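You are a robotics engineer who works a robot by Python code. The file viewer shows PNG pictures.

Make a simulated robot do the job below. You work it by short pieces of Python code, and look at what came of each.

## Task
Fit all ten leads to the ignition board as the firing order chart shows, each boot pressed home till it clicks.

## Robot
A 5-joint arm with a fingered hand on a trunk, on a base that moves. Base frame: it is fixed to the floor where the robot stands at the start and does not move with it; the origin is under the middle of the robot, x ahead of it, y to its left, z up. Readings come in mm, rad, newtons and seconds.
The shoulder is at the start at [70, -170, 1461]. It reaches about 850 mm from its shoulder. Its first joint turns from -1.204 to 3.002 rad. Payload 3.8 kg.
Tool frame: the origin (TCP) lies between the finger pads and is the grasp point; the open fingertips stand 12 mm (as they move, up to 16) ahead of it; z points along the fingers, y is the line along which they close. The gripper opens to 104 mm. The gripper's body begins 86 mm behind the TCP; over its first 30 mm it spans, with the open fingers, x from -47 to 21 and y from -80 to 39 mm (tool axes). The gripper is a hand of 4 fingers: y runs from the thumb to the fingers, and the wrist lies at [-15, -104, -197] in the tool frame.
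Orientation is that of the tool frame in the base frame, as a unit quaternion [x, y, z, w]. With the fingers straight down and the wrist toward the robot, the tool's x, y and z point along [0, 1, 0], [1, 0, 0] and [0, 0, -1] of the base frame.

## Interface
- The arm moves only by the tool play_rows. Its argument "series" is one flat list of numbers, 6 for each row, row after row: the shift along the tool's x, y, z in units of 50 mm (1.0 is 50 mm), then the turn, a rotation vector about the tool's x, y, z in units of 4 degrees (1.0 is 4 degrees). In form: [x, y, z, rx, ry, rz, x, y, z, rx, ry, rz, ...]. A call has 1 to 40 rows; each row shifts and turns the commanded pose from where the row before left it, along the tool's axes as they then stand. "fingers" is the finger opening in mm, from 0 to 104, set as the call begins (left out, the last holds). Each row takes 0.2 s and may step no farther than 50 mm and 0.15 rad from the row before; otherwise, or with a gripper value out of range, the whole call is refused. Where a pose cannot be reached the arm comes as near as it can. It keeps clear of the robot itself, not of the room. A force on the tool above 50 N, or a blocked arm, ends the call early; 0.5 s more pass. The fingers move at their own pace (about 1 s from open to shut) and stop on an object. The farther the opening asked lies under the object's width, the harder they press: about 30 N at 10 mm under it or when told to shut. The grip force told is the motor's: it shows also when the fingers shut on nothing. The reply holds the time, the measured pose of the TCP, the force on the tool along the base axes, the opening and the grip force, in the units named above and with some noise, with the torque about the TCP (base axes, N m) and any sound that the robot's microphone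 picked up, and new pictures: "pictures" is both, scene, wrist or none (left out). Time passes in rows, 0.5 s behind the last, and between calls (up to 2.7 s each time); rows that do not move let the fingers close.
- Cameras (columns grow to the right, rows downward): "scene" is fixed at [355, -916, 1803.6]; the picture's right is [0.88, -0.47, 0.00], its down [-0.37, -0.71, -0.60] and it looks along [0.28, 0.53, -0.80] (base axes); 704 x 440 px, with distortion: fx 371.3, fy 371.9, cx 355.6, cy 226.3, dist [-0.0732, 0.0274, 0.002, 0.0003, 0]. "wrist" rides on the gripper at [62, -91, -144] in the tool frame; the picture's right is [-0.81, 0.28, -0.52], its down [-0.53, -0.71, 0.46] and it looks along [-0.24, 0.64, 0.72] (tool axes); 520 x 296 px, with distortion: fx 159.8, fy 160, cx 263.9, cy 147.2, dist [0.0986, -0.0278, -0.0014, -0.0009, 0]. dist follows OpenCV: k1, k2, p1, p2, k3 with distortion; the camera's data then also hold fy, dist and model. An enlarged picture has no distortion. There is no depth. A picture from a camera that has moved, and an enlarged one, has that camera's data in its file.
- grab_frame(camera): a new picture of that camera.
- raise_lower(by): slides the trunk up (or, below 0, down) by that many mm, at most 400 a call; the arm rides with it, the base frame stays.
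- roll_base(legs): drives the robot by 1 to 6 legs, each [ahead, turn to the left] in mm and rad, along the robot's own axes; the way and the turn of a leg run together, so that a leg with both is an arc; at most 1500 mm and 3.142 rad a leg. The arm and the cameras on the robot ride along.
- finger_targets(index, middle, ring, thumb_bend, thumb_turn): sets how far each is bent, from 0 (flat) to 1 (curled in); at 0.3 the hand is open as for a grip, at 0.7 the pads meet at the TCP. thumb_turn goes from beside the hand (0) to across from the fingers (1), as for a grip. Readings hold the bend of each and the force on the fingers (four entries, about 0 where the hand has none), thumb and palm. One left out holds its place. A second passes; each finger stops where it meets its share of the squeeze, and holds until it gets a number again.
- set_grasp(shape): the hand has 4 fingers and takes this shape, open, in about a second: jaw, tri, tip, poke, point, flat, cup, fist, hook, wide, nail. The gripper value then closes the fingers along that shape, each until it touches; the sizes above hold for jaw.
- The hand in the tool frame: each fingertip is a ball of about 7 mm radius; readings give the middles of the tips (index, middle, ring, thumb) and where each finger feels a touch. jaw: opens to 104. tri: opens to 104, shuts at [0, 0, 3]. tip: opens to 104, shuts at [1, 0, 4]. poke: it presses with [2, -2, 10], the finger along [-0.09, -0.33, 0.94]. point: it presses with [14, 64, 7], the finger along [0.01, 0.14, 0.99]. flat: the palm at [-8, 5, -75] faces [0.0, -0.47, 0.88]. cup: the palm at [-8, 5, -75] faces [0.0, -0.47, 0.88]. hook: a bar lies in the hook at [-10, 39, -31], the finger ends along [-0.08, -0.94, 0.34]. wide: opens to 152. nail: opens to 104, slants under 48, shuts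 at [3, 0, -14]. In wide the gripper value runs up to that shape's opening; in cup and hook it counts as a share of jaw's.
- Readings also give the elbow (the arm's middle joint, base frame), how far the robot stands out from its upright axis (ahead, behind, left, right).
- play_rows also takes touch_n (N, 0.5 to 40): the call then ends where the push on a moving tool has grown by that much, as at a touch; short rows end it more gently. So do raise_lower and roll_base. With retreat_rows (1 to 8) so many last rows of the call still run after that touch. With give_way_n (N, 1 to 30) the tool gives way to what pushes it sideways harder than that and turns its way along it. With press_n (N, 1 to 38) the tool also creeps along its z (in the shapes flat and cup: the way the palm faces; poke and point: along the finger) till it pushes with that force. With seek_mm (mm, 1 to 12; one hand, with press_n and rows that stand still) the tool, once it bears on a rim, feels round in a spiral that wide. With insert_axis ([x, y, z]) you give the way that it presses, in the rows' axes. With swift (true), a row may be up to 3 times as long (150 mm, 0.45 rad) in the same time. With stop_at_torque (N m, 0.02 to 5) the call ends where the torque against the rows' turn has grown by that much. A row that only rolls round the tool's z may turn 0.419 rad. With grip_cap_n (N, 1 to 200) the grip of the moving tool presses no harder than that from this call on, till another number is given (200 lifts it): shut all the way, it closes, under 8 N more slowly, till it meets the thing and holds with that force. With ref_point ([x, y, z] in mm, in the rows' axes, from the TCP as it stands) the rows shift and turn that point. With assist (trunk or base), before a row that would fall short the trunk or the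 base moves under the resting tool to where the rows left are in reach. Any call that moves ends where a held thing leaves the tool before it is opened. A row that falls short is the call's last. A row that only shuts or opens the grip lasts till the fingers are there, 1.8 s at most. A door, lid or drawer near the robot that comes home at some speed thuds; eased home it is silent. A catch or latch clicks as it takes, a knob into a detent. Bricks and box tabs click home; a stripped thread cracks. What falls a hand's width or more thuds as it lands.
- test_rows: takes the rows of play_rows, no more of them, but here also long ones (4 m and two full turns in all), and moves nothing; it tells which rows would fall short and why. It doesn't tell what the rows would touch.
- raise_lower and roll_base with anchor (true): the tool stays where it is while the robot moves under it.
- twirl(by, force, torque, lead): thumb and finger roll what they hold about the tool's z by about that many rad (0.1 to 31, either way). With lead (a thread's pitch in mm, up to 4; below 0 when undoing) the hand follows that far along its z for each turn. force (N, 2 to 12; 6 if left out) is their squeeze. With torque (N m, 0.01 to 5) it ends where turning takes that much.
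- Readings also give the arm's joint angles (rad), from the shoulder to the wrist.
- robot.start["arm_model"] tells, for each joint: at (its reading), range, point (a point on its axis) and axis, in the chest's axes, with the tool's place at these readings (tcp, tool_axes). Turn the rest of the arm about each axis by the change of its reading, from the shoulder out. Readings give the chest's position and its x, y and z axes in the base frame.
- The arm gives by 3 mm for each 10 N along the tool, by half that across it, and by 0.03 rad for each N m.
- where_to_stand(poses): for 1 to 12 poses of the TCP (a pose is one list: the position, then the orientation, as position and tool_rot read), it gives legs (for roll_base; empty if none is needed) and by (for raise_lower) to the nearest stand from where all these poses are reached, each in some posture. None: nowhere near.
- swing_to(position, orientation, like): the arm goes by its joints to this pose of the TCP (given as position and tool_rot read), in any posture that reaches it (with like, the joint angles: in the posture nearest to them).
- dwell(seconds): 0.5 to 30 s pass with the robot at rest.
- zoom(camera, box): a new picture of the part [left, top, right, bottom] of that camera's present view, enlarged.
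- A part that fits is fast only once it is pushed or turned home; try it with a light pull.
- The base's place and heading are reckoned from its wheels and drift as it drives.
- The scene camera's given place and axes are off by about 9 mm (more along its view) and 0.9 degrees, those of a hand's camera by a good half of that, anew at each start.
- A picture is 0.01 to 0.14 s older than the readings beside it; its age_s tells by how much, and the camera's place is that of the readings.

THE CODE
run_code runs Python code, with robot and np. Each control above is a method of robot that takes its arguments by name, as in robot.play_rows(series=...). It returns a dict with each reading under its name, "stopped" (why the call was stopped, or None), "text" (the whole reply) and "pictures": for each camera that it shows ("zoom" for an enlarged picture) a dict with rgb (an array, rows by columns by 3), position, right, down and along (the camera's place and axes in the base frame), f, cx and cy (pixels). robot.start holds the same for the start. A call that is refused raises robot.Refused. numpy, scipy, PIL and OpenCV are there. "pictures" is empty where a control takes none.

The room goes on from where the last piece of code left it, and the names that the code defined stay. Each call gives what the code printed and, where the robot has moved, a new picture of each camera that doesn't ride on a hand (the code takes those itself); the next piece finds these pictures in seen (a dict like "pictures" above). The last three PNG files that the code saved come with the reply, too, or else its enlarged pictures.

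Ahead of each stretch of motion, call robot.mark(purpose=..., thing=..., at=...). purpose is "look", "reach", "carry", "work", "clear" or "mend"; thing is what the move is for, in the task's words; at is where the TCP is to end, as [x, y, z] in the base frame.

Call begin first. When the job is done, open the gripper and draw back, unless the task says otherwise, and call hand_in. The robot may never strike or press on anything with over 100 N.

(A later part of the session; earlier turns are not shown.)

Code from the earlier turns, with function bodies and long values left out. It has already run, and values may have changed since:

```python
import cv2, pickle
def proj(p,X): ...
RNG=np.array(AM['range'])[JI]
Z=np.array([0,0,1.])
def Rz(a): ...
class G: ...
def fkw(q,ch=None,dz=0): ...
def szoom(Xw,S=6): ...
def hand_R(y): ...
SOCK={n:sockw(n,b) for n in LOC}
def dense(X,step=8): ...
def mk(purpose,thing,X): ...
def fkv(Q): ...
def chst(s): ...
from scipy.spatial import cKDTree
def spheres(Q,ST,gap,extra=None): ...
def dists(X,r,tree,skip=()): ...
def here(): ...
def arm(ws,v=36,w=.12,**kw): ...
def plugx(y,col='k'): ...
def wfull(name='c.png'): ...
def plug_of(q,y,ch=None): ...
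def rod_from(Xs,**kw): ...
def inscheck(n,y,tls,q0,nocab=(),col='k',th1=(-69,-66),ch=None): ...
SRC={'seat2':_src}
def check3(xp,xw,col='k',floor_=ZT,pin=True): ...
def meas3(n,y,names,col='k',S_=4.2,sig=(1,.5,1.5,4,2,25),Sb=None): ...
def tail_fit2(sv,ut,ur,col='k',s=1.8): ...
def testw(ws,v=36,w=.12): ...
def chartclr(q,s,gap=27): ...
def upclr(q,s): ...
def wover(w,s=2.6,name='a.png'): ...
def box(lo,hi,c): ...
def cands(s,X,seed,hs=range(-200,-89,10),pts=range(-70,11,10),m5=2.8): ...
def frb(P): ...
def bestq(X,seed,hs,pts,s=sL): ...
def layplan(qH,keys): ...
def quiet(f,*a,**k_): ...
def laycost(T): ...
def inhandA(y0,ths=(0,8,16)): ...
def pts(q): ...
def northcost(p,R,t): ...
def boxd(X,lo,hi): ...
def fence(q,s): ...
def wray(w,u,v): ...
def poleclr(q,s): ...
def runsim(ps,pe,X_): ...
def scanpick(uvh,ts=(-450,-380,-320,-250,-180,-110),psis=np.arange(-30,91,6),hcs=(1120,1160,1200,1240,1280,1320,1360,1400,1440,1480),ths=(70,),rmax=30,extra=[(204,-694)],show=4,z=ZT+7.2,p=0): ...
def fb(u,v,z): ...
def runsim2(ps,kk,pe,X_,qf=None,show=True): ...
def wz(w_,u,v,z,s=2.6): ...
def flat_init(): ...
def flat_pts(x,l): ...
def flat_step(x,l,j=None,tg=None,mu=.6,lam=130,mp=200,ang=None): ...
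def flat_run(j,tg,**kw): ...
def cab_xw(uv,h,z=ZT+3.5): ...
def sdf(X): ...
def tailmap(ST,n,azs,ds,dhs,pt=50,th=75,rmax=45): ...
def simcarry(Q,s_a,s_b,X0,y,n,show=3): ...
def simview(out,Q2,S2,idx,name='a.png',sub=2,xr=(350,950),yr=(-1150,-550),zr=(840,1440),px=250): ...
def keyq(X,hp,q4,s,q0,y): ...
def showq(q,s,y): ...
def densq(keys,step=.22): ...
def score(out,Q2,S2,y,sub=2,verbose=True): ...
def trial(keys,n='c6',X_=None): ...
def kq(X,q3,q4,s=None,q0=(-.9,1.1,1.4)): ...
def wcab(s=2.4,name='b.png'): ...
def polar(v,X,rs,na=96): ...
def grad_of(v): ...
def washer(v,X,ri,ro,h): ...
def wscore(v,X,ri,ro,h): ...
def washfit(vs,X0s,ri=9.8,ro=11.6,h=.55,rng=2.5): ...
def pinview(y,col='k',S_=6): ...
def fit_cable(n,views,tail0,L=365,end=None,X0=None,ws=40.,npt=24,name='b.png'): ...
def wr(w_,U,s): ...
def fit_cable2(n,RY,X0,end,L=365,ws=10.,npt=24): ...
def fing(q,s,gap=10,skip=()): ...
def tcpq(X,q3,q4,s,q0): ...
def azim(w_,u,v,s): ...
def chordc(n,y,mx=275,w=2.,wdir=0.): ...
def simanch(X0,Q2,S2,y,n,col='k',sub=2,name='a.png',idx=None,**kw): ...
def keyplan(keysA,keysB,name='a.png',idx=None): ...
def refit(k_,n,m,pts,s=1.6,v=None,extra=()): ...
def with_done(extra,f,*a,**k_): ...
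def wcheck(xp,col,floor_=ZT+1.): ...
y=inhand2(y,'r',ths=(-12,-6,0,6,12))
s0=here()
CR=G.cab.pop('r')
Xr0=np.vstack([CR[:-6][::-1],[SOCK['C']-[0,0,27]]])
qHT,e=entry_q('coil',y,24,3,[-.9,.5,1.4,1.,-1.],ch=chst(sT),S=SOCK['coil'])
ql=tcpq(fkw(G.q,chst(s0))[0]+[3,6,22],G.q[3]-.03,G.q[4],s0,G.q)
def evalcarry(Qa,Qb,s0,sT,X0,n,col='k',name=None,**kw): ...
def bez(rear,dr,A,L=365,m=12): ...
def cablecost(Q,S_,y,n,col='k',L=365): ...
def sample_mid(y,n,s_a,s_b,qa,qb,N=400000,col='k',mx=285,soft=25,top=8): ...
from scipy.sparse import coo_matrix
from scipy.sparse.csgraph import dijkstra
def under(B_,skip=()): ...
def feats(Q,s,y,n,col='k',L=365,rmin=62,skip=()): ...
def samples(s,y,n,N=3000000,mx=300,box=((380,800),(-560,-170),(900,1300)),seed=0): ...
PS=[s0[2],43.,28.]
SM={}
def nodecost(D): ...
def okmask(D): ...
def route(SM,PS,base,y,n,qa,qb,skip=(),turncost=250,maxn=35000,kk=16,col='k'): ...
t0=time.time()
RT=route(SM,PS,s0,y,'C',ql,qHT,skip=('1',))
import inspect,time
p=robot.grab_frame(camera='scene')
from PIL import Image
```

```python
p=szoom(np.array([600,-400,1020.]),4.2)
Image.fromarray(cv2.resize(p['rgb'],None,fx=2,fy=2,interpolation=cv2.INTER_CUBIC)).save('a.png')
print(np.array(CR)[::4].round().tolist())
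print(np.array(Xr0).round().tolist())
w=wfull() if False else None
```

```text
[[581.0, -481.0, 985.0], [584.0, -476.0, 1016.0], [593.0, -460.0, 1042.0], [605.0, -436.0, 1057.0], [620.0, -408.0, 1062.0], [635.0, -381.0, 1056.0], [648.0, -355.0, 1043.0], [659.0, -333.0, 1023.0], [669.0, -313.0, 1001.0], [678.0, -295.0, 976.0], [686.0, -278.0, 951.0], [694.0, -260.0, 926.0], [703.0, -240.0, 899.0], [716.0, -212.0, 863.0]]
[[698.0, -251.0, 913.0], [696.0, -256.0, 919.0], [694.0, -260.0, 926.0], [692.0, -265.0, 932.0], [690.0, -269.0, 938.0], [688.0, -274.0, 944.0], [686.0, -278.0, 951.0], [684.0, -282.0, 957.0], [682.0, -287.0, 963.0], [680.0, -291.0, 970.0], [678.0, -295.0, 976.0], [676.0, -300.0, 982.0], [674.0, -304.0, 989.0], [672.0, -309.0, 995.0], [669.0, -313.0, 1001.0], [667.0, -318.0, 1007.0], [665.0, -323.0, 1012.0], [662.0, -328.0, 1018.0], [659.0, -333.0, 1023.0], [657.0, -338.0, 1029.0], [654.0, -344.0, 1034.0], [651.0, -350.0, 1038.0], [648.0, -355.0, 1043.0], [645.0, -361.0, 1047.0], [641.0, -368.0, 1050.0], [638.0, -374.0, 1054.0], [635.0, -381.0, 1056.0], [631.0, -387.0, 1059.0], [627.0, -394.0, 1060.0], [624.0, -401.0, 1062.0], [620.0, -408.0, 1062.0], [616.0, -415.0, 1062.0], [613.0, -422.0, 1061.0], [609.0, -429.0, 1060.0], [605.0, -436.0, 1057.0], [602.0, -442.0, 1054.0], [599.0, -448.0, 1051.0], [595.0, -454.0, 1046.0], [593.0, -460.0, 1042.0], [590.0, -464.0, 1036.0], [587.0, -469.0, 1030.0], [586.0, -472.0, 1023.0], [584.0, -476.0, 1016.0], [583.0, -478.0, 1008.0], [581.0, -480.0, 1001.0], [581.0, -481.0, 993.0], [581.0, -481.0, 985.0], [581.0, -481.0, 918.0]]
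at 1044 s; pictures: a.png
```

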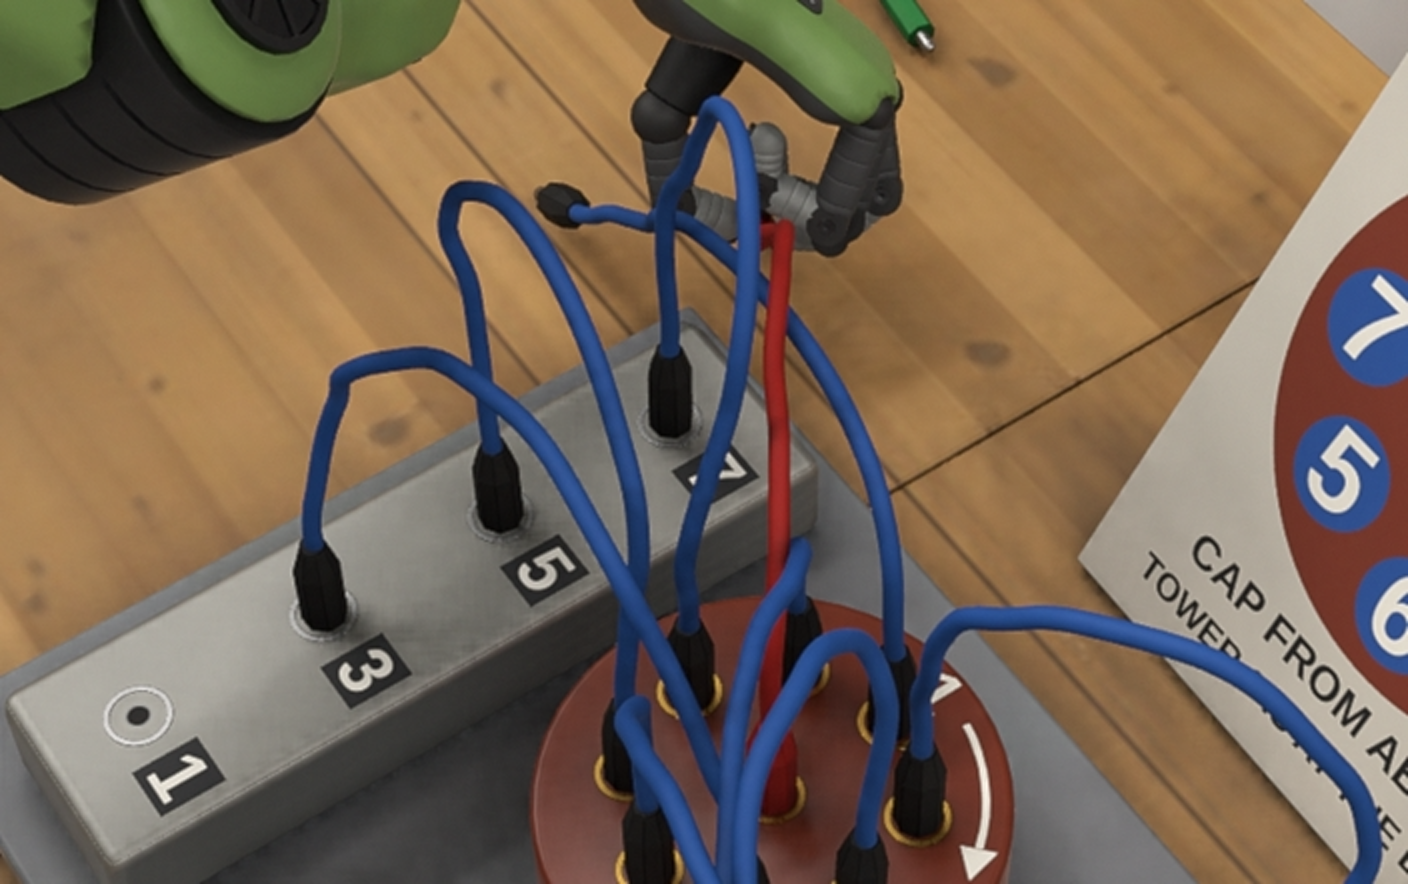

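```python
print([(k_,len(v_[0])) for k_,v_ in SM.items()])
for ps,q,c in RT: print(ps,showq(q,np.r_[here()[:2],ps,here()[3]],y),round(c,1))
def crossings(X,skip=()):
    """for each other lead: height of the carried cable over it where they cross in plan, and the least distance"""
    out={}; D=dense(X,3)
    for k_,C in G.cab.items():
        if k_ in skip: continue
        Cd=dense(C,3); d2=np.linalg.norm(D[:,None,:2]-Cd[None,:,:2],axis=-1); d3=np.linalg.norm(D[:,None]-Cd[None],axis=-1); m=d2<3
        if m.any():
            i,j=np.where(m); dz=D[i,2]-Cd[j,2]; out[k_]=(int(dz.min()),int(d3.min()))
    return out
Q2=np.vstack([G.q]+[r_[1] for r_ in RT]); S2=np.array([here()]+[np.r_[here()[:2],r_[0],here()[3]] for r_ in RT])
t0=time.time(); out=simanch(Xr0[:-1],Q2,S2,y,'C',col='r',sub=2,xr=(300,850),yr=(-650,-100),zr=(840,1390)); print(time.time()-t0)
for i in range(0,len(out),2): print(i//2,out[i][0].round(),'top',out[i][:,2].max().round(),crossings(out[i]))
```

```text
[(np.float64(58.70333825055805), 33976), (43.0, 86431), (28.0, 155566)]
58.70333825055805 ([0.05, 0.58, 1.25, -1.58, 1.22], [710.0, -223.0, 906.0, 67.0, 49.0], 'e -120 hp 65', (47.0, 'th0', 'plate')) 1.0
58.70333825055805 ([0.04, 0.61, 1.37, -1.71, 0.93], [698.0, -228.0, 941.0, 88.0, 58.0], 'e -109 hp 55', (61.4, 'th0', 'bankL')) 2.2
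58.70333825055805 ([-0.09, 0.67, 1.54, -1.63, 0.7], [697.0, -241.0, 958.0, 111.0, 61.0], 'e -90 hp 51', (66.0, 'th1', 'bankL')) 2.4
58.70333825055805 ([-0.13, 0.69, 1.68, -1.75, 0.83], [684.0, -235.0, 986.0, 99.0, 60.0], 'e -94 hp 54', (80.3, 'th1', 'boot c7')) 1.0
58.70333825055805 ([-0.21, 0.73, 1.74, -1.68, 1.03], [691.0, -238.0, 987.0, 85.0, 55.0], 'e -96 hp 61', (77.0, 'th1', 'boot c7')) 1.1
58.70333825055805 ([-0.28, 0.82, 1.84, -1.68, 1.16], [703.0, -245.0, 1013.0, 77.0, 51.0], 'e -94 hp 64', (87.7, 'th1', 'boot c7')) 1.0
58.70333825055805 ([-0.36, 0.83, 1.97, -1.72, 1.3], [677.0, -242.0, 1024.0, 73.0, 47.0], 'e -96 hp 68', (88.4, 'th1', 'boot c7')) 1.7
58.70333825055805 ([-0.4, 0.81, 2.08, -1.78, 1.39], [646.0, -233.0, 1030.0, 72.0, 43.0], 'e -98 hp 72', (96.5, 'th0', 'boot c7')) 1.0
58.70333825055805 ([-0.49, 0.86, 2.16, -1.73, 1.34], [630.0, -238.0, 1036.0, 81.0, 45.0], 'e -90 hp 70', (98.5, 'th0', 'boot c7')) 1.0
58.70333825055805 ([-0.55, 0.85, 2.23, -1.67, 1.34], [606.0, -225.0, 1036.0, 88.0, 42.0], 'e -86 hp 73', (105.4, 'idx0', 'boot c7')) 1.0
58.70333825055805 ([-0.55, 0.84, 2.24, -1.62, 1.11], [596.0, -222.0, 1032.0, 103.0, 48.0], 'e -76 hp 68', (107.4, 'th1', 'boot c5')) 1.0
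58.70333825055805 ([-0.6, 0.81, 2.27, -1.62, 1.18], [572.0, -226.0, 1026.0, 102.0, 45.0], 'e -79 hp 71', (100.7, 'th1', 'boot c5')) 1.0
58.70333825055805 ([-0.63, 0.84, 2.32, -1.58, 1.01], [560.0, -227.0, 1033.0, 116.0, 48.0], 'e -69 hp 67', (105.7, 'th1', 'boot c5')) 1.0
58.70333825055805 ([-0.61, 0.73, 2.34, -1.7, 1.1], [533.0, -230.0, 1026.0, 107.0, 46.0], 'e -81 hp 69', (103.4, 'idx0', 'boot c5')) 1.3
58.70333825055805 ([-0.58, 0.68, 2.37, -1.82, 1.02], [515.0, -238.0, 1030.0, 110.0, 48.0], 'e -83 hp 65', (99.2, 'idx1', 'boot c5')) 1.0
58.70333825055805 ([-0.64, 0.62, 2.37, -1.81, 1.23], [492.0, -246.0, 1013.0, 98.0, 44.0], 'e -95 hp 68', (83.1, 'idx1', 'boot c5')) 1.1
58.70333825055805 ([-0.67, 0.57, 2.39, -1.85, 1.51], [474.0, -250.0, 1010.0, 81.0, 39.0], 'e -111 hp 73', (72.0, 'idx1', 'boot c3')) 1.6
58.70333825055805 ([-0.64, 0.52, 2.31, -1.86, 1.54], [470.0, -257.0, 989.0, 77.0, 41.0], 'e -118 hp 70', (52.1, 'idx1', 'boot c3')) 3.3
58.70333825055805 ([-0.71, 0.47, 2.35, -1.85, 1.79], [447.0, -265.0, 987.0, 63.0, 36.0], 'e -132 hp 73', (36.7, 'idx2', 'boot c3')) 1.5
58.70333825055805 ([-0.82, 0.48, 2.35, -1.62, 1.61], [426.0, -263.0, 977.0, 81.0, 33.0], 'e -120 hp 70', (41.3, 'idx2', 'boot c3')) 1.4
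58.70333825055805 ([-0.85, 0.46, 2.36, -1.53, 1.49], [412.0, -254.0, 975.0, 89.0, 31.0], 'e -115 hp 69', (49.0, 'ring3', 'boot c3')) 1.0
43.0 ([-0.85, 0.46, 2.36, -1.53, 1.49], [400.0, -337.0, 975.0, 73.0, 31.0], 'e -131 hp 69', (46.3, 'idx2', 'boot c3')) 1.0
43.0 ([-0.88, 0.42, 2.36, -1.34, 1.33], [388.0, -307.0, 975.0, 83.0, 24.0], 'e 96 hp 69', (43.1, 'idx2', 'boot c3')) 1.0
43.0 ([-0.93, 0.47, 2.39, -1.15, 1.36], [396.0, -284.0, 994.0, 86.0, 15.0], 'e 96 hp 69', (49.4, 'idx2', 'boot c3')) 1.0
43.0 ([-0.91, 0.37, 2.35, -1.08, 1.13], [384.0, -267.0, 982.0, 93.0, 14.0], 'e 103 hp 70', (57.8, 'idx1', 'bankL')) 1.0
28.0 ([-0.91, 0.37, 2.35, -1.08, 1.13], [371.0, -338.0, 982.0, 78.0, 14.0], 'e 88 hp 70', (52.3, 'idx1', 'bankL')) 1.0
28.0 ([-0.92, 0.42, 2.39, -0.92, 0.94], [384.0, -323.0, 1004.0, 91.0, 13.0], 'e 97 hp 75', (61.0, 'idx2', 'boot c3')) 1.0
28.0 ([-0.96, 0.55, 2.4, -0.73, 0.59], [392.0, -327.0, 1018.0, 113.0, 22.0], 'e 116 hp 86', (75.5, 'idx1', 'boot c3')) 1.0
28.0 ([-1.01, 0.62, 2.36, -0.48, 0.2], [395.0, -328.0, 1021.0, 132.0, 35.0], 'e -30 hp 76', (86.1, 'idx1', 'boot c3')) 1.0
28.0 ([-1.02, 0.68, 2.24, -0.2, 0.18], [403.0, -328.0, 1014.0, 133.0, 35.0], 'e -19 hp 69', (80.4, 'idx1', 'boot c3')) 1.1
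28.0 ([-1.04, 0.84, 2.19, -0.0, 0.06], [410.0, -334.0, 1024.0, 144.0, 42.0], 'e -4 hp 62', (86.4, 'th0', 'boot c3')) 1.0
28.0 ([-1.01, 0.84, 2.06, 0.21, -0.05], [426.0, -345.0, 1015.0, 143.0, 46.0], 'e 1 hp 54', (72.9, 'th0', 'boot c3')) 1.0
28.0 ([-1.05, 0.82, 1.98, 0.41, -0.2], [411.0, -359.0, 1011.0, 142.0, 51.0], 'e 6 hp 48', (84.8, 'th0', 'boot c3')) 1.0
28.0 ([-1.01, 0.73, 1.91, 0.55, -0.51], [426.0, -361.0, 1012.0, 126.0, 64.0], 'e 8 hp 34', (81.0, 'th0', 'boot c3')) 1.0
28.0 ([-1.03, 0.8, 1.86, 0.7, -0.64], [428.0, -372.0, 1025.0, 117.0, 69.0], 'e 16 hp 27', (93.4, 'th0', 'boot c3')) 1.1
28.0 ([-1.03, 0.81, 1.78, 0.71, -0.7], [432.0, -398.0, 1005.0, 117.0, 74.0], 'e 17 hp 27', (86.2, 'idx1', 'boot c3')) 1.0
28.0 ([-1.05, 0.77, 1.69, 0.83, -0.83], [415.0, -426.0, 992.0, 101.0, 77.0], 'e 18 hp 23', (80.4, 'th1', 'coil')) 1.2
28.0 ([-1.06, 0.8, 1.63, 0.76, -0.99], [424.0, -462.0, 971.0, 25.0, 87.0], 'e 25 hp 23', (61.6, 'idx1', 'coil')) 1.0
  hand 9 ring1 @30.0 chord 268 jump 43 @21.5 minR 124
0.4283742904663086
0 [ 698. -252.  915.] top 1061.0 {'1': (0, 1), '2': (-76, 3)}
1 [ 700. -247.  937.] top 1068.0 {'1': (9, 10), '2': (-76, 3)}
2 [ 698. -250.  975.] top 1085.0 {'1': (28, 27), '2': (-76, 0)}
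3 [ 705. -259.  993.] top 1092.0 {'1': (32, 30), '2': (-74, 3)}
4 [ 687. -255. 1020.] top 1109.0 {'1': (48, 41), '2': (-76, 1)}
5 [ 689. -261. 1020.] top 1112.0 {'1': (54, 45), '2': (-76, 0)}
6 [ 697. -269. 1044.] top 1125.0 {'1': (65, 46), '2': (-76, 1)}
7 [ 669. -268. 1053.] top 1133.0 {'1': (80, 46), '2': (-76, 2)}
8 [ 637. -261. 1057.] top 1136.0 {'2': (-77, 4), '7': (45, 24)}
9 [ 626. -266. 1065.] top 1142.0 {'2': (-77, 2), '7': (44, 27)}
10 [ 605. -255. 1063.] top 1138.0 {'2': (-77, 2), '7': (48, 29)}
11 [ 602. -248. 1062.] top 1135.0 {'2': (-76, 1), '7': (24, 19)}
12 [ 577. -253. 1054.] top 1134.0 {'2': (-77, 2), '7': (43, 27)}
13 [ 571. -251. 1063.] top 1136.0 {'2': (-76, 1), '7': (30, 22)}
14 [ 542. -257. 1055.] top 1135.0 {'2': (-77, 3), '7': (73, 33), '5': (55, 20)}
15 [ 524. -263. 1059.] top 1138.0 {'2': (-76, 4), '7': (100, 36), '5': (20, 20)}
16 [ 496. -274. 1041.] top 1130.0 {'2': (-77, 7), '5': (33, 21)}
17 [ 470. -281. 1036.] top 1118.0 {'2': (-76, 14), '3': (5, 6)}
18 [ 463. -286. 1015.] top 1108.0 {'2': (-76, 17), '3': (-2, 1)}
19 [ 432. -293. 1011.] top 1093.0 {'2': (-76, 25), '3': (-18, 13)}
20 [ 420. -296.  999.] top 1089.0 {'2': (-76, 23), '3': (-18, 13)}
21 [ 411. -289.  996.] top 1085.0 {'2': (-76, 24), '3': (-21, 17)}
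22 [ 390. -370.  996.] top 1087.0 {'2': (-76, 24), '3': (-5, 2), '6': (11, 7)}
23 [ 384. -344.  991.] top 1079.0 {'2': (-76, 27), '3': (-16, 9), '6': (30, 11)}
24 [ 393. -323. 1004.] top 1079.0 {'2': (-76, 26), '3': (-16, 9), '6': (48, 13)}
25 [ 387. -306.  992.] top 1073.0 {'2': (-77, 28), '3': (-25, 17)}
26 [ 363. -376.  992.] top 1068.0 {'2': (-76, 31), '3': (-17, 8), '6': (-6, 1)}
27 [ 384. -362. 1013.] top 1085.0 {'2': (-76, 20), '3': (3, 3), '6': (1, 2)}
28 [ 406. -361. 1033.] top 1116.0 {'2': (-77, 4), '3': (34, 23), '6': (42, 26)}
29 [ 417. -353. 1044.] top 1135.0 {'2': (-77, 1), '3': (35, 32)}
30 [ 426. -352. 1037.] top 1135.0 {'2': (-77, 2), '3': (34, 33)}
31 [ 434. -352. 1051.] top 1143.0 {'2': (-77, 4), '5': (57, 39), '3': (37, 35)}
32 [ 447. -362. 1044.] top 1145.0 {'2': (-77, 7), '5': (66, 43), '3': (38, 32)}
33 [ 431. -374. 1042.] top 1144.0 {'2': (-77, 4), '3': (43, 42)}
34 [ 436. -376. 1048.] top 1149.0 {'2': (-76, 2), '3': (49, 40)}
35 [ 435. -385. 1062.] top 1156.0 {'2': (-76, 2), '3': (56, 40)}
36 [ 437. -408. 1043.] top 1151.0 {'2': (-76, 3), '3': (57, 43)}
37 [ 417. -434. 1031.] top 1143.0 {'2': (-76, 1), '3': (51, 34)}
38 [ 422. -462. 1011.] top 1137.0 {'2': (-74, 3), '3': (41, 30)}
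at 1044 s; pictures: a.png
```

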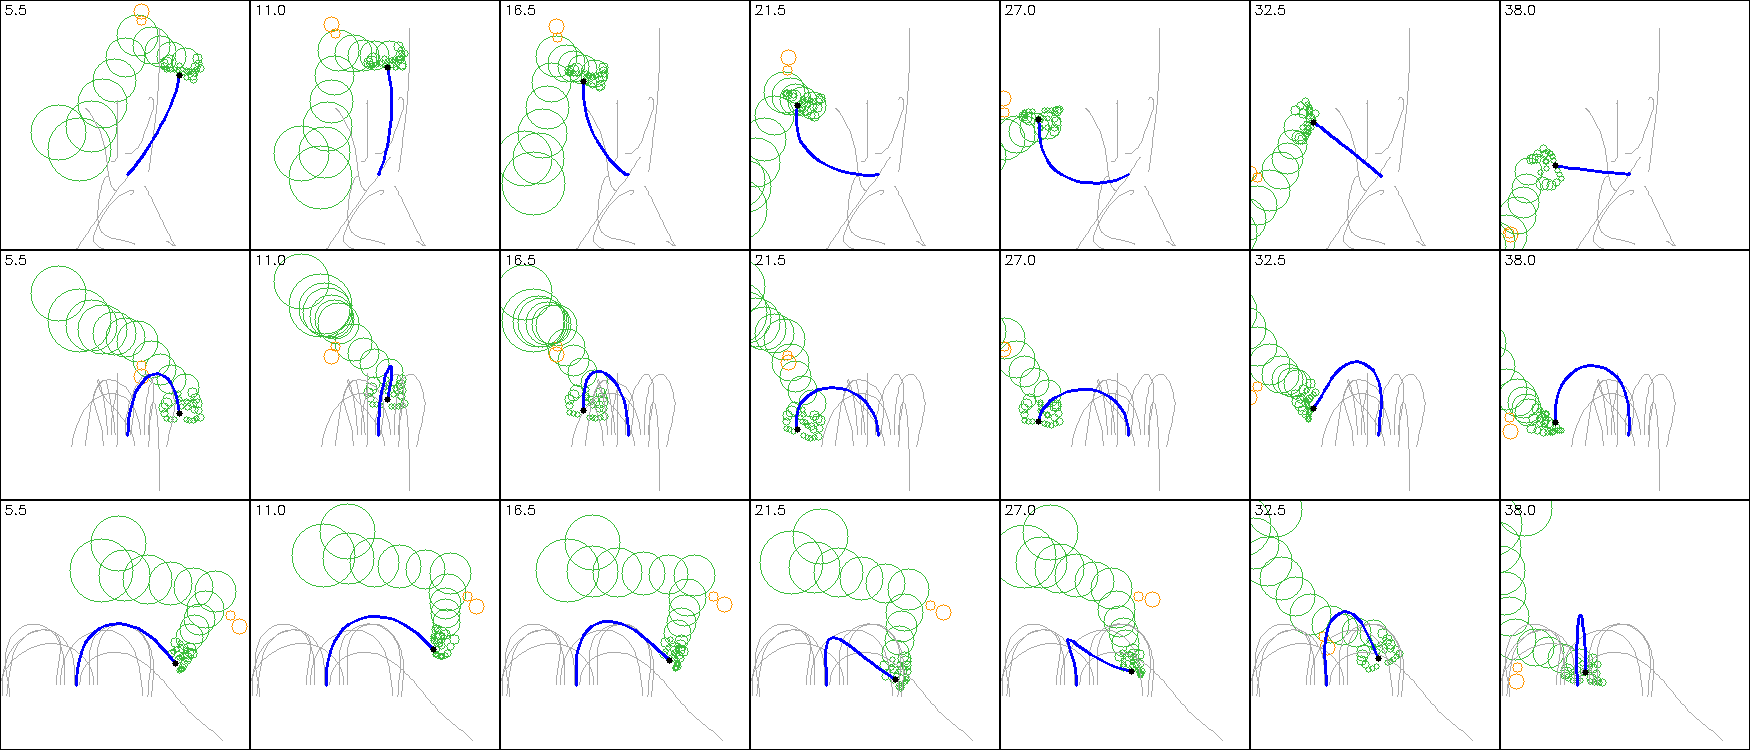

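```python
import os; print(os.cpu_count())
s0=here(); sT=np.r_[s0[:2],28.,s0[3]]
def carry_eval(keysA,keysB,s0,sT,X0,y,n,col='k',rmin=62,skip=(),nA=14,nT=5,nB=8,verbose=False,L=365,chmax=272):
    from scipy.interpolate import PchipInterpolator as PI
    def dq(K,m):
        K=np.array(K); s_=np.r_[0,np.cumsum(np.linalg.norm(np.diff(K,axis=0)*[2,2,1.6,1,.6],axis=1)+1e-6)]; return PI(s_,K)(np.linspace(0,s_[-1],m+1))
    QA_=dq(keysA,nA); QB_=dq([keysA[-1]]+list(keysB),nB)[1:]
    Q=np.vstack([QA_,np.repeat(QA_[-1:],nT,0),QB_]); S_=np.vstack([np.repeat(s0[None],nA+1,0),np.linspace(s0,sT,nT+1)[1:],np.repeat(sT[None],nB,0)])
    Xh,r,nm,p,B=spheres(Q,S_,9,plugx(y,col)); a=hand_R(y)[:,0]; rear=p+B@(y[:3]-40*a); dr=-(B@a); A=SOCK[n]+[0,0,40]; R_=rod_from(X0,L=L)
    HP=np.vstack([dense(C,6) for k_,C in G.cab.items() if k_ not in skip]); h,s=dists(Xh,r,cKDTree(np.vstack(list(G.cab.values())))); h=h.min(1); s=s.min(1)
    und=[];dh=[];kap=[];jump=[];prev=None;outs=[]
    keep=[i for i,n_ in enumerate(nm) if n_!='plug' and n_ not in('idx0','th0','idx1','th1')]
    for i in range(len(Q)):
        X=R_.solve(rear[i],dr[i],end=(A,-Z),obst=False,it=120)[:R_.n+1]; D=dense(X,8); outs.append(X.copy())
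        Dm=D[np.linalg.norm(D[:,:2]-A[:2],axis=1)>rmin]
        und.append((HP[None,:,2]-Dm[:,None,2]-2.5*np.maximum(np.linalg.norm(Dm[:,None,:2]-HP[None,:,:2],axis=-1)-7,0)).max() if len(Dm) else -50)
        dh.append((np.linalg.norm(D[3:,None]-Xh[i][keep],axis=-1)-r[keep]-3.5).min()); kap.append(np.arccos(np.clip(R_.T[0]@dr[i],-1,1))*2/R_.l[0]); jump.append(0 if prev is None else np.linalg.norm(X-prev,axis=1).max()); prev=X.copy()
    und,dh,kap,jump=map(np.array,(und,dh,kap,jump)); ch=np.linalg.norm(rear-A,axis=1); ii=np.minimum(np.arange(len(Q)),np.arange(len(Q))[::-1])
    lo=RNG[:,0]+.09; hi=RNG[:,1]-.11; lo[1]=.05; P=lambda v:(np.maximum(v,0)**2).sum()
    U=np.c_[Q*[70,70,60,45,22],p*.45]; seg=np.linalg.norm(np.diff(U,axis=0),axis=1); acc=np.r_[np.linalg.norm(np.diff(U[:nA+1],2,axis=0),axis=1),np.linalg.norm(np.diff(U[nA+nT:],2,axis=0),axis=1)]
    c=dict(len=seg.sum()*.5+(acc**2).sum()*.02,und=P((und+15)[3:])*.04,hand=P(14-dh)*.3,soft=P(np.minimum(30,np.minimum(s[0],s[-1])+6*ii)-s)*.1,hard=P(np.minimum(30,np.minimum(h[0],h[-1])+8*ii)-h)*.2,ch=P(ch-chmax)*.1,kap=P(kap*1000-9)*.5,lim=P(lo-Q)*1e5+P(Q-hi)*1e5,jump=P(jump-70)*.02)
    if verbose:
        print({k_:round(v_,1) for k_,v_ in c.items()})
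        for i in range(len(Q)): print(i,int(S_[i,2]),Q[i].round(2).tolist(),rear[i].round().tolist(),'und %.0f hand %.0f soft %.0f hard %.0f chord %.0f R %.0f'%(und[i],dh[i],s[i],h[i],ch[i],1/max(kap[i],1e-4)))
        return outs,Q,S_
    return sum(c.values())
def cma(f,x0,sig,tmax,state=None,lam=14,seed=0):
    n=len(x0); rng=np.random.default_rng(seed); mu=lam//2; w=np.log(mu+.5)-np.log(np.arange(1,mu+1)); w/=w.sum(); me=1/(w**2).sum()
    cc=(4+me/n)/(n+4+2*me/n); cs=(me+2)/(n+me+5); c1=2/((n+1.3)**2+me); cm=min(1-c1,2*(me-2+1/me)/((n+2)**2+me)); ds=1+cs+2*max(0,np.sqrt((me-1)/(n+1))-1); chi=np.sqrt(n)*(1-1/(4*n)+1/(21*n*n))
    S=state or dict(m=np.array(x0,float),s=1.,C=np.diag(np.broadcast_to(sig,(n,))**2.),pc=np.zeros(n),ps=np.zeros(n),best=(f(np.array(x0,float)),np.array(x0,float)),gen=0); t0=time.time()
    while time.time()-t0<tmax:
        ev_,Bv=np.linalg.eigh(S['C']); Dv=np.sqrt(np.maximum(ev_,1e-14)); Yv=(rng.standard_normal((lam,n))*Dv)@Bv.T; F=np.array([f(S['m']+S['s']*v) for v in Yv]); o=np.argsort(F)
        if F[o[0]]<S['best'][0]: S['best']=(F[o[0]],S['m']+S['s']*Yv[o[0]])
        yw=w@Yv[o[:mu]]; S['m']=S['m']+S['s']*yw; S['ps']=(1-cs)*S['ps']+np.sqrt(cs*(2-cs)*me)*(Bv@((Bv.T@yw)/Dv)); S['pc']=(1-cc)*S['pc']+np.sqrt(cc*(2-cc)*me)*yw
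        S['C']=(1-c1-cm)*S['C']+c1*np.outer(S['pc'],S['pc'])+cm*(Yv[o[:mu]].T*w)@Yv[o[:mu]]; S['s']*=np.exp(cs/ds*(np.linalg.norm(S['ps'])/chi-1)); S['gen']+=1
    print('gen',S['gen'],'best %.1f'%S['best'][0],'sig %.2f'%S['s']); return S
K0=np.array([[-.28,.82,1.84,-1.68,1.16],[-.55,.85,2.23,-1.67,1.3],[-.7,.68,2.36,-1.5,1.1],[-.98,.5,2.35,-.98,.7],[-1.01,.8,2.1,.1,-.1]])
fR=lambda x,**kw:carry_eval([G.q,ql]+list(x.reshape(-1,5)[:4]),[x[-5:],qHT],s0,sT,Xr0[:-1],y,'C',col='r',**kw)
t0=time.time(); o_=fR(K0.ravel(),verbose=True); print(time.time()-t0)
```

```text
2
{'len': np.float64(253.4), 'und': np.float64(202.8), 'hand': np.float64(252.1), 'soft': np.float64(5.0), 'hard': np.float64(0.0), 'ch': np.float64(13.2), 'kap': np.float64(0.2), 'lim': np.float64(0.1), 'jump': np.float64(0.0)}
0 58 [0.13, 0.55, 1.07, -1.55, 1.22] [698.0, -252.0, 915.0] und 49 hand 9 soft 17 hard -1 chord 267 R 652
1 58 [0.06, 0.57, 1.22, -1.57, 1.22] [699.0, -247.0, 932.0] und 41 hand 9 soft 18 hard 17 chord 268 R 824
2 58 [-0.0, 0.61, 1.35, -1.6, 1.22] [703.0, -250.0, 953.0] und 24 hand 9 soft 24 hard 40 chord 264 R 819
3 58 [-0.07, 0.67, 1.48, -1.63, 1.2] [711.0, -260.0, 982.0] und -3 hand 9 soft 35 hard 65 chord 257 R 1270
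4 58 [-0.14, 0.74, 1.61, -1.65, 1.18] [716.0, -268.0, 1012.0] und -27 hand 10 soft 44 hard 84 chord 254 R 1279
5 58 [-0.22, 0.8, 1.74, -1.67, 1.17] [712.0, -271.0, 1036.0] und -40 hand 10 soft 49 hard 91 chord 253 R 497
6 58 [-0.3, 0.82, 1.87, -1.68, 1.16] [694.0, -267.0, 1048.0] und -38 hand 10 soft 48 hard 90 chord 250 R 439
7 58 [-0.39, 0.84, 2.01, -1.68, 1.21] [665.0, -259.0, 1055.0] und -21 hand 10 soft 56 hard 92 chord 247 R 719
8 58 [-0.48, 0.85, 2.14, -1.67, 1.27] [631.0, -255.0, 1061.0] und -19 hand 9 soft 54 hard 101 chord 244 R 3205
9 58 [-0.56, 0.85, 2.25, -1.67, 1.3] [598.0, -257.0, 1062.0] und -53 hand 9 soft 50 hard 103 chord 238 R 1045
10 58 [-0.64, 0.76, 2.33, -1.59, 1.2] [546.0, -248.0, 1049.0] und -24 hand 9 soft 62 hard 108 chord 244 R 532
11 58 [-0.72, 0.67, 2.36, -1.48, 1.08] [502.0, -246.0, 1030.0] und 4 hand 9 soft 64 hard 100 chord 252 R 357
12 58 [-0.8, 0.6, 2.36, -1.34, 0.96] [468.0, -252.0, 1013.0] und 13 hand 8 soft 64 hard 95 chord 257 R 274
13 58 [-0.89, 0.54, 2.36, -1.18, 0.83] [437.0, -255.0, 1001.0] und 22 hand 8 soft 64 hard 88 chord 269 R 279
14 58 [-0.98, 0.5, 2.35, -0.98, 0.7] [409.0, -256.0, 995.0] und 22 hand 9 soft 64 hard 82 chord 283 R 352
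15 52 [-0.98, 0.5, 2.35, -0.98, 0.7] [406.0, -289.0, 995.0] und 11 hand 8 soft 64 hard 70 chord 260 R 172
16 46 [-0.98, 0.5, 2.35, -0.98, 0.7] [401.0, -321.0, 995.0] und -19 hand 7 soft 47 hard 54 chord 242 R 138
17 40 [-0.98, 0.5, 2.35, -0.98, 0.7] [391.0, -352.0, 995.0] und -41 hand 8 soft 48 hard 48 chord 230 R 146
18 34 [-0.98, 0.5, 2.35, -0.98, 0.7] [379.0, -382.0, 995.0] und -15 hand 8 soft 64 hard 49 chord 225 R 199
19 28 [-0.98, 0.5, 2.35, -0.98, 0.7] [363.0, -410.0, 995.0] und 4 hand 8 soft 64 hard 53 chord 229 R 304
20 28 [-0.98, 0.6, 2.32, -0.71, 0.54] [401.0, -390.0, 1009.0] und -30 hand 8 soft 52 hard 56 chord 203 R 135
21 28 [-0.99, 0.69, 2.27, -0.45, 0.37] [426.0, -374.0, 1021.0] und -75 hand 7 soft 33 hard 60 chord 191 R 104
22 28 [-1.0, 0.76, 2.21, -0.21, 0.18] [440.0, -365.0, 1030.0] und -35 hand 7 soft 28 hard 63 chord 188 R 114
23 28 [-1.01, 0.8, 2.13, 0.02, -0.02] [446.0, -362.0, 1036.0] und -33 hand 8 soft 35 hard 63 chord 187 R 153
24 28 [-1.02, 0.8, 2.05, 0.22, -0.23] [446.0, -367.0, 1039.0] und -40 hand 8 soft 44 hard 61 chord 185 R 234
25 28 [-1.03, 0.8, 1.93, 0.42, -0.46] [442.0, -387.0, 1033.0] und -53 hand 9 soft 55 hard 49 chord 175 R 371
26 28 [-1.05, 0.8, 1.79, 0.6, -0.72] [434.0, -420.0, 1023.0] und -77 hand 9 soft 64 hard 39 chord 163 R 991
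27 28 [-1.06, 0.8, 1.63, 0.76, -0.99] [422.0, -462.0, 1011.0] und -84 hand 10 soft 64 hard 21 chord 162 R 568
0.17068719863891602
at 1044 s; pictures: none, as the robot has not moved
```

```python
src=inspect.getsource(carry_eval).replace("hand=P(14-dh)*.3","hand=P(7-dh)*1.").replace("und=P((und+15)[3:])*.04","und=P((und+20)[3:])*.06")
exec(src); SRC['carry_eval']=src
stR=cma(fR,K0.ravel(),np.tile([.04,.06,.05,.12,.15],5),150)
```

```text
gen 64 best 315.2 sig 0.27
at 1044 s; pictures: none, as the robot has not moved
```

```python
stR=cma(fR,K0.ravel(),None,150,state=stR); o_=fR(stR['best'][1],verbose=True); print(stR['best'][1].reshape(-1,5).round(2))
```

```text
gen 126 best 301.1 sig 0.13
{'len': np.float64(249.6), 'und': np.float64(39.9), 'hand': np.float64(0.2), 'soft': np.float64(10.8), 'hard': np.float64(0.0), 'ch': np.float64(0.0), 'kap': np.float64(0.4), 'lim': np.float64(0.1), 'jump': np.float64(0.0)}
0 58 [0.13, 0.55, 1.07, -1.55, 1.22] [698.0, -252.0, 915.0] und 49 hand 9 soft 17 hard -1 chord 267 R 652
1 58 [0.06, 0.57, 1.22, -1.57, 1.22] [699.0, -246.0, 932.0] und 42 hand 9 soft 18 hard 18 chord 269 R 857
2 58 [-0.01, 0.62, 1.35, -1.59, 1.22] [704.0, -253.0, 952.0] und 21 hand 9 soft 24 hard 39 chord 261 R 680
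3 58 [-0.08, 0.69, 1.46, -1.61, 1.2] [717.0, -270.0, 981.0] und -15 hand 9 soft 36 hard 62 chord 251 R 787
4 58 [-0.16, 0.77, 1.58, -1.62, 1.18] [727.0, -286.0, 1011.0] und -48 hand 9 soft 45 hard 83 chord 246 R 1748
5 58 [-0.24, 0.83, 1.69, -1.64, 1.16] [726.0, -293.0, 1035.0] und -64 hand 10 soft 48 hard 87 chord 243 R 604
6 58 [-0.32, 0.85, 1.81, -1.66, 1.16] [706.0, -291.0, 1044.0] und -68 hand 10 soft 35 hard 79 chord 235 R 689
7 58 [-0.4, 0.85, 1.95, -1.68, 1.18] [673.0, -281.0, 1049.0] und -48 hand 9 soft 33 hard 74 chord 229 R 1675
8 58 [-0.48, 0.85, 2.1, -1.7, 1.22] [636.0, -273.0, 1056.0] und -18 hand 9 soft 39 hard 82 chord 227 R 1952
9 58 [-0.56, 0.84, 2.22, -1.72, 1.27] [599.0, -272.0, 1060.0] und -58 hand 9 soft 35 hard 90 chord 223 R 698
10 58 [-0.67, 0.84, 2.32, -1.66, 1.36] [562.0, -272.0, 1058.0] und -27 hand 9 soft 43 hard 94 chord 223 R 326
11 58 [-0.77, 0.83, 2.37, -1.56, 1.42] [529.0, -275.0, 1048.0] und -17 hand 8 soft 31 hard 87 chord 222 R 212
12 58 [-0.86, 0.8, 2.39, -1.47, 1.28] [498.0, -289.0, 1035.0] und -23 hand 8 soft 26 hard 73 chord 215 R 173
13 58 [-0.95, 0.75, 2.4, -1.38, 0.98] [466.0, -307.0, 1023.0] und -16 hand 8 soft 36 hard 54 chord 212 R 170
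14 58 [-1.02, 0.67, 2.4, -1.28, 0.53] [437.0, -323.0, 1015.0] und -0 hand 8 soft 41 hard 48 chord 216 R 235
15 52 [-1.02, 0.67, 2.4, -1.28, 0.53] [427.0, -358.0, 1015.0] und -18 hand 7 soft 24 hard 45 chord 199 R 139
16 46 [-1.02, 0.67, 2.4, -1.28, 0.53] [414.0, -391.0, 1015.0] und -45 hand 7 soft 34 hard 50 chord 192 R 119
17 40 [-1.02, 0.67, 2.4, -1.28, 0.53] [397.0, -424.0, 1015.0] und -82 hand 8 soft 58 hard 57 chord 195 R 136
18 34 [-1.02, 0.67, 2.4, -1.28, 0.53] [377.0, -454.0, 1015.0] und -27 hand 9 soft 64 hard 64 chord 208 R 222
19 28 [-1.02, 0.67, 2.4, -1.28, 0.53] [353.0, -481.0, 1015.0] und -5 hand 9 soft 64 hard 63 chord 229 R 517
20 28 [-1.03, 0.73, 2.34, -1.01, 0.32] [385.0, -464.0, 1005.0] und -27 hand 8 soft 64 hard 56 chord 197 R 161
21 28 [-1.04, 0.79, 2.27, -0.74, 0.12] [409.0, -448.0, 999.0] und -83 hand 7 soft 64 hard 45 chord 176 R 106
22 28 [-1.05, 0.82, 2.19, -0.47, -0.08] [425.0, -434.0, 996.0] und -58 hand 7 soft 64 hard 33 chord 163 R 102
23 28 [-1.06, 0.84, 2.1, -0.21, -0.27] [435.0, -424.0, 996.0] und -28 hand 7 soft 58 hard 30 chord 157 R 121
24 28 [-1.06, 0.84, 2.01, 0.04, -0.45] [440.0, -420.0, 999.0] und -30 hand 8 soft 59 hard 28 chord 154 R 163
25 28 [-1.06, 0.84, 1.89, 0.29, -0.64] [440.0, -425.0, 1002.0] und -39 hand 8 soft 64 hard 22 chord 153 R 249
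26 28 [-1.06, 0.83, 1.77, 0.53, -0.81] [434.0, -440.0, 1006.0] und -67 hand 9 soft 64 hard 17 chord 154 R 625
27 28 [-1.06, 0.8, 1.63, 0.76, -0.99] [422.0, -462.0, 1011.0] und -84 hand 10 soft 64 hard 21 chord 162 R 568
[[-0.31  0.85  1.8  -1.65  1.16]
 [-0.58  0.84  2.25 -1.72  1.28]
 [-0.75  0.84  2.37 -1.58  1.42]
 [-1.02  0.67  2.4  -1.28  0.53]
 [-1.06  0.84  2.07 -0.13 -0.33]]
at 1044 s; pictures: none, as the robot has not moved
```

```python
KR=stR['best'][1].reshape(-1,5).copy(); KR[3,2]=2.385; KR[2,2]=2.36; KR[4]=[-1.045,.85,2.12,-.03,-.25]
outs,QR,SR=fR(KR.ravel(),verbose=True)
mk('carry','red lead to the coil',fkw(qHT,chst(sT))[0])
r=arm(list(QR[1:8]),22,.09)
print(G.last['finger_gap'],G.last['finger_force'])
p=szoom(np.array([600,-380,1040.]),4.2); Image.fromarray(cv2.resize(p['rgb'],None,fx=1.6,fy=1.6,interpolation=cv2.INTER_CUBIC)).save('a.png')
```

```text
{'len': np.float64(264.5), 'und': np.float64(44.9), 'hand': np.float64(0.0), 'soft': np.float64(20.6), 'hard': np.float64(0.0), 'ch': np.float64(0.0), 'kap': np.float64(0.0), 'lim': np.float64(0.1), 'jump': np.float64(0.0)}
0 58 [0.13, 0.55, 1.07, -1.55, 1.22] [698.0, -252.0, 915.0] und 49 hand 9 soft 17 hard -1 chord 267 R 652
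1 58 [0.06, 0.57, 1.21, -1.57, 1.22] [699.0, -246.0, 932.0] und 42 hand 9 soft 18 hard 18 chord 269 R 857
2 58 [-0.01, 0.62, 1.35, -1.59, 1.22] [704.0, -253.0, 952.0] und 21 hand 9 soft 24 hard 38 chord 261 R 680
3 58 [-0.08, 0.69, 1.46, -1.61, 1.2] [717.0, -270.0, 981.0] und -15 hand 9 soft 36 hard 61 chord 251 R 785
4 58 [-0.16, 0.77, 1.58, -1.62, 1.18] [727.0, -286.0, 1011.0] und -48 hand 9 soft 45 hard 83 chord 246 R 1759
5 58 [-0.24, 0.83, 1.69, -1.64, 1.16] [726.0, -293.0, 1035.0] und -64 hand 10 soft 48 hard 87 chord 243 R 607
6 58 [-0.32, 0.85, 1.81, -1.66, 1.16] [706.0, -291.0, 1044.0] und -68 hand 10 soft 35 hard 79 chord 236 R 684
7 58 [-0.4, 0.85, 1.95, -1.68, 1.18] [673.0, -281.0, 1049.0] und -48 hand 9 soft 34 hard 74 chord 230 R 1596
8 58 [-0.48, 0.85, 2.1, -1.7, 1.21] [636.0, -272.0, 1056.0] und -18 hand 9 soft 40 hard 82 chord 228 R 2175
9 58 [-0.56, 0.84, 2.22, -1.72, 1.27] [599.0, -272.0, 1060.0] und -57 hand 9 soft 36 hard 90 chord 224 R 721
10 58 [-0.67, 0.84, 2.32, -1.66, 1.36] [562.0, -273.0, 1057.0] und -28 hand 8 soft 42 hard 93 chord 221 R 316
11 58 [-0.77, 0.83, 2.36, -1.56, 1.42] [531.0, -277.0, 1046.0] und -17 hand 8 soft 28 hard 84 chord 219 R 200
12 58 [-0.86, 0.8, 2.38, -1.47, 1.28] [500.0, -293.0, 1032.0] und -23 hand 8 soft 21 hard 68 chord 210 R 161
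13 58 [-0.95, 0.75, 2.38, -1.38, 0.98] [468.0, -312.0, 1020.0] und -16 hand 8 soft 30 hard 47 chord 207 R 156
14 58 [-1.02, 0.67, 2.38, -1.28, 0.53] [438.0, -328.0, 1011.0] und 0 hand 8 soft 35 hard 43 chord 211 R 205
15 52 [-1.02, 0.67, 2.38, -1.28, 0.53] [428.0, -363.0, 1011.0] und -16 hand 7 soft 21 hard 40 chord 195 R 128
16 46 [-1.02, 0.67, 2.38, -1.28, 0.53] [414.0, -397.0, 1011.0] und -49 hand 7 soft 35 hard 46 chord 188 R 113
17 40 [-1.02, 0.67, 2.38, -1.28, 0.53] [397.0, -429.0, 1011.0] und -75 hand 8 soft 59 hard 54 chord 193 R 133
18 34 [-1.02, 0.67, 2.38, -1.28, 0.53] [376.0, -459.0, 1011.0] und -23 hand 9 soft 64 hard 59 chord 207 R 223
19 28 [-1.02, 0.67, 2.38, -1.28, 0.53] [352.0, -487.0, 1011.0] und -3 hand 9 soft 64 hard 59 chord 230 R 496
20 28 [-1.02, 0.74, 2.35, -0.97, 0.36] [391.0, -452.0, 1009.0] und -30 hand 8 soft 64 hard 61 chord 193 R 151
21 28 [-1.03, 0.79, 2.3, -0.67, 0.19] [418.0, -422.0, 1011.0] und -82 hand 7 soft 58 hard 45 chord 175 R 108
22 28 [-1.04, 0.83, 2.23, -0.39, 0.01] [434.0, -400.0, 1016.0] und -38 hand 7 soft 41 hard 44 chord 171 R 118
23 28 [-1.04, 0.85, 2.15, -0.13, -0.18] [441.0, -387.0, 1022.0] und -32 hand 8 soft 39 hard 45 chord 172 R 165
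24 28 [-1.05, 0.85, 2.06, 0.12, -0.37] [443.0, -384.0, 1028.0] und -37 hand 9 soft 47 hard 45 chord 174 R 279
25 28 [-1.05, 0.85, 1.94, 0.35, -0.57] [441.0, -398.0, 1026.0] und -42 hand 9 soft 59 hard 39 chord 168 R 489
26 28 [-1.06, 0.83, 1.8, 0.56, -0.77] [435.0, -425.0, 1020.0] und -75 hand 9 soft 64 hard 37 chord 160 R 1493
27 28 [-1.06, 0.8, 1.63, 0.76, -0.99] [422.0, -462.0, 1011.0] und -84 hand 10 soft 64 hard 21 chord 162 R 568
t 1046.5 stop None pos [ 670.1 -280.5 1022.3] F [-0.4, 0.9, -0.4] M [0.01, 0.01, 0.0] gap 8.7 grip 26.2 hc 1477.9 psi 59.2 {'touch': [[3.7, 6.6, -11.9], None, None, [3.2, -9.1, -14.5]], 'stops so far': 2}
8.7 26.2
at 1046 s; pictures: scene, a.png
```

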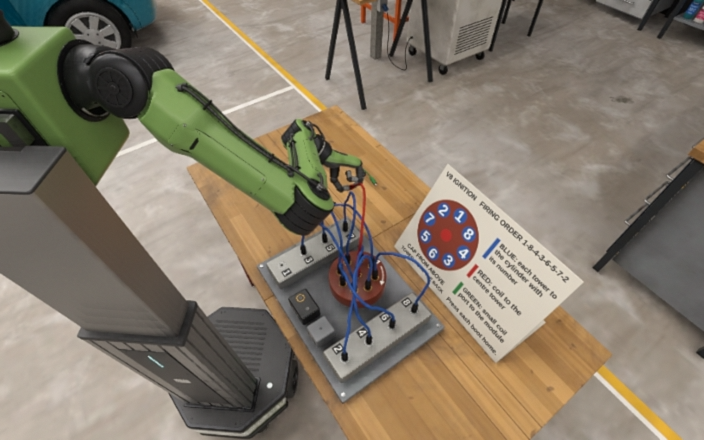

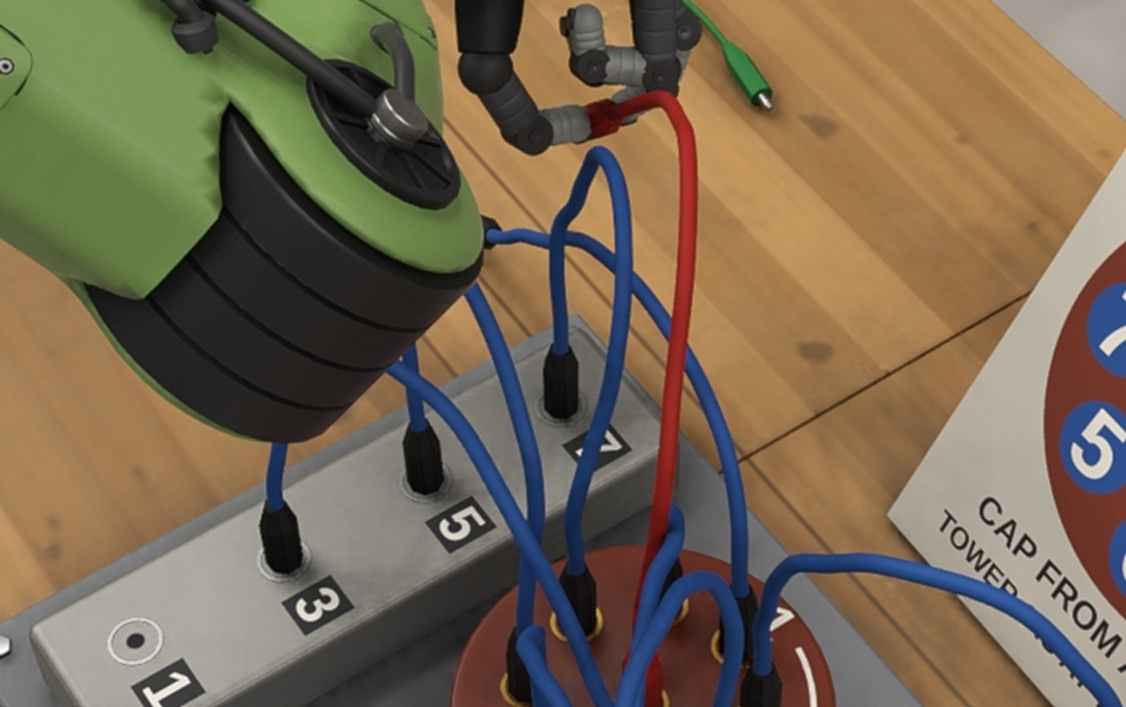

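```python
def overlay(p,curves,s=1.6,name='a.png',cam='zoom'):
    im=cv2.resize(p['rgb'],None,fx=s,fy=s,interpolation=cv2.INTER_CUBIC)
    for C,colr in curves:
        for X in dense(C,10):
            u=np.ravel(proj(p,X[None]))*s+(s-1)/2; cv2.circle(im,(int(u[0]),int(u[1])),2,colr,-1)
    Image.fromarray(im).save(name)
overlay(p,[(outs[7],(255,255,0)),(G.cab['7'],(0,255,255))])
G.cab['r']=outs[7]; w_=wcab(); G.cab.pop('r')
```

```text
at 1046 s; pictures: a.png, b.png
```

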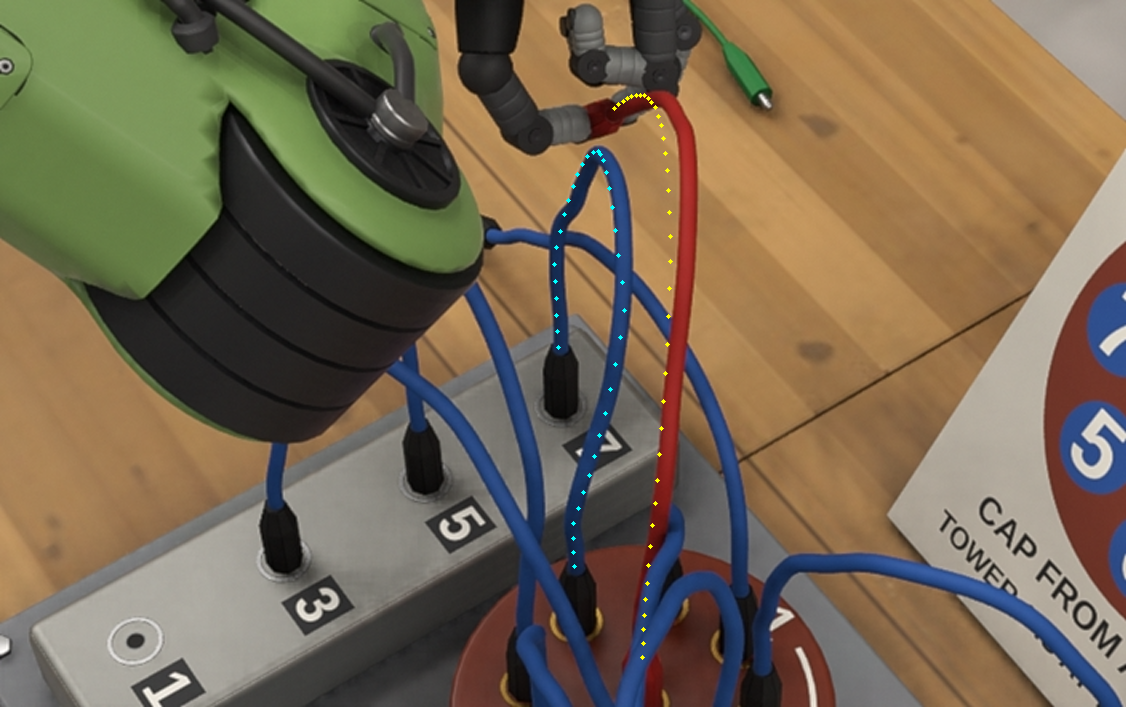

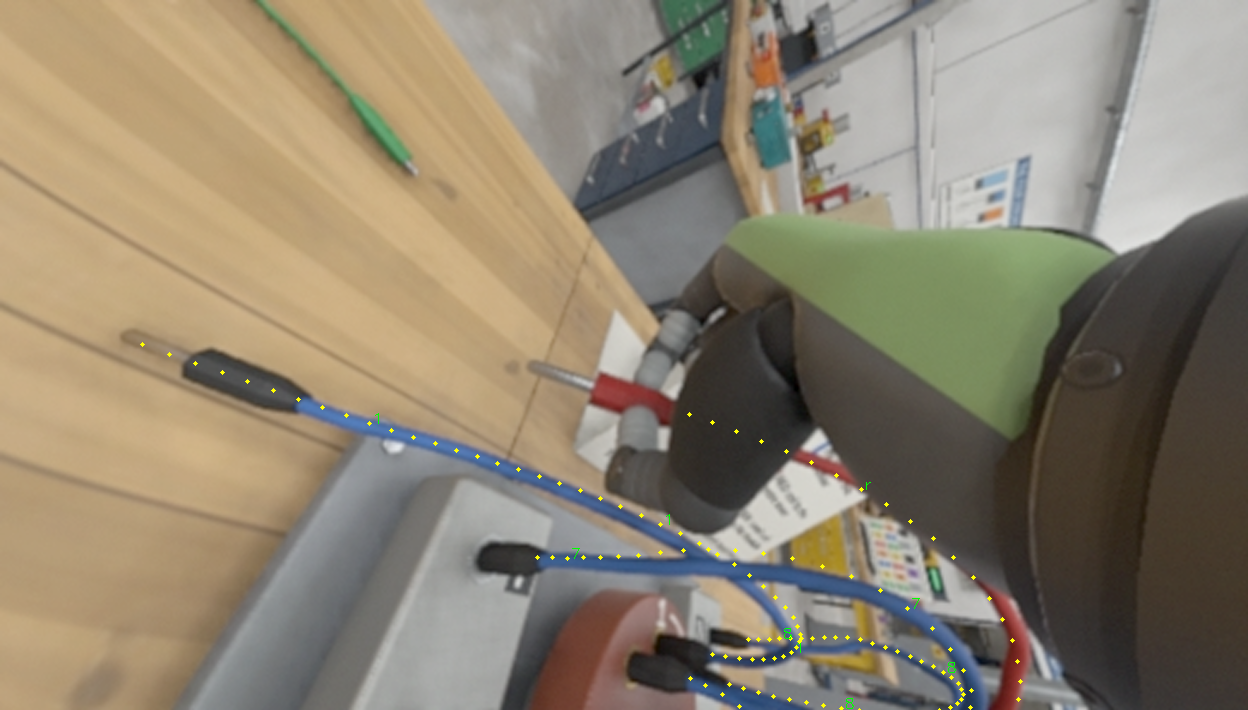

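```python
r=arm(list(QR[8:15]),20,.08)
p=szoom(np.array([520,-400,1040.]),3.6); overlay(p,[(outs[14],(255,255,0))])
G.cab['r']=outs[14]; w_=wcab(); G.cab.pop('r')
```

```text
t 1051.0 stop None pos [ 421.5 -334.8  988.3] F [-0.1, 1.1, 0.3] M [0.0, -0.03, 0.01] gap 8.7 grip 26.3 hc 1477.9 psi 59.2 {'touch': [[3.8, 6.9, -12.2], None, None, [3.2, -8.8, -12.4]], 'stops so far': 2}
at 1051 s; pictures: scene, a.png, b.png
```

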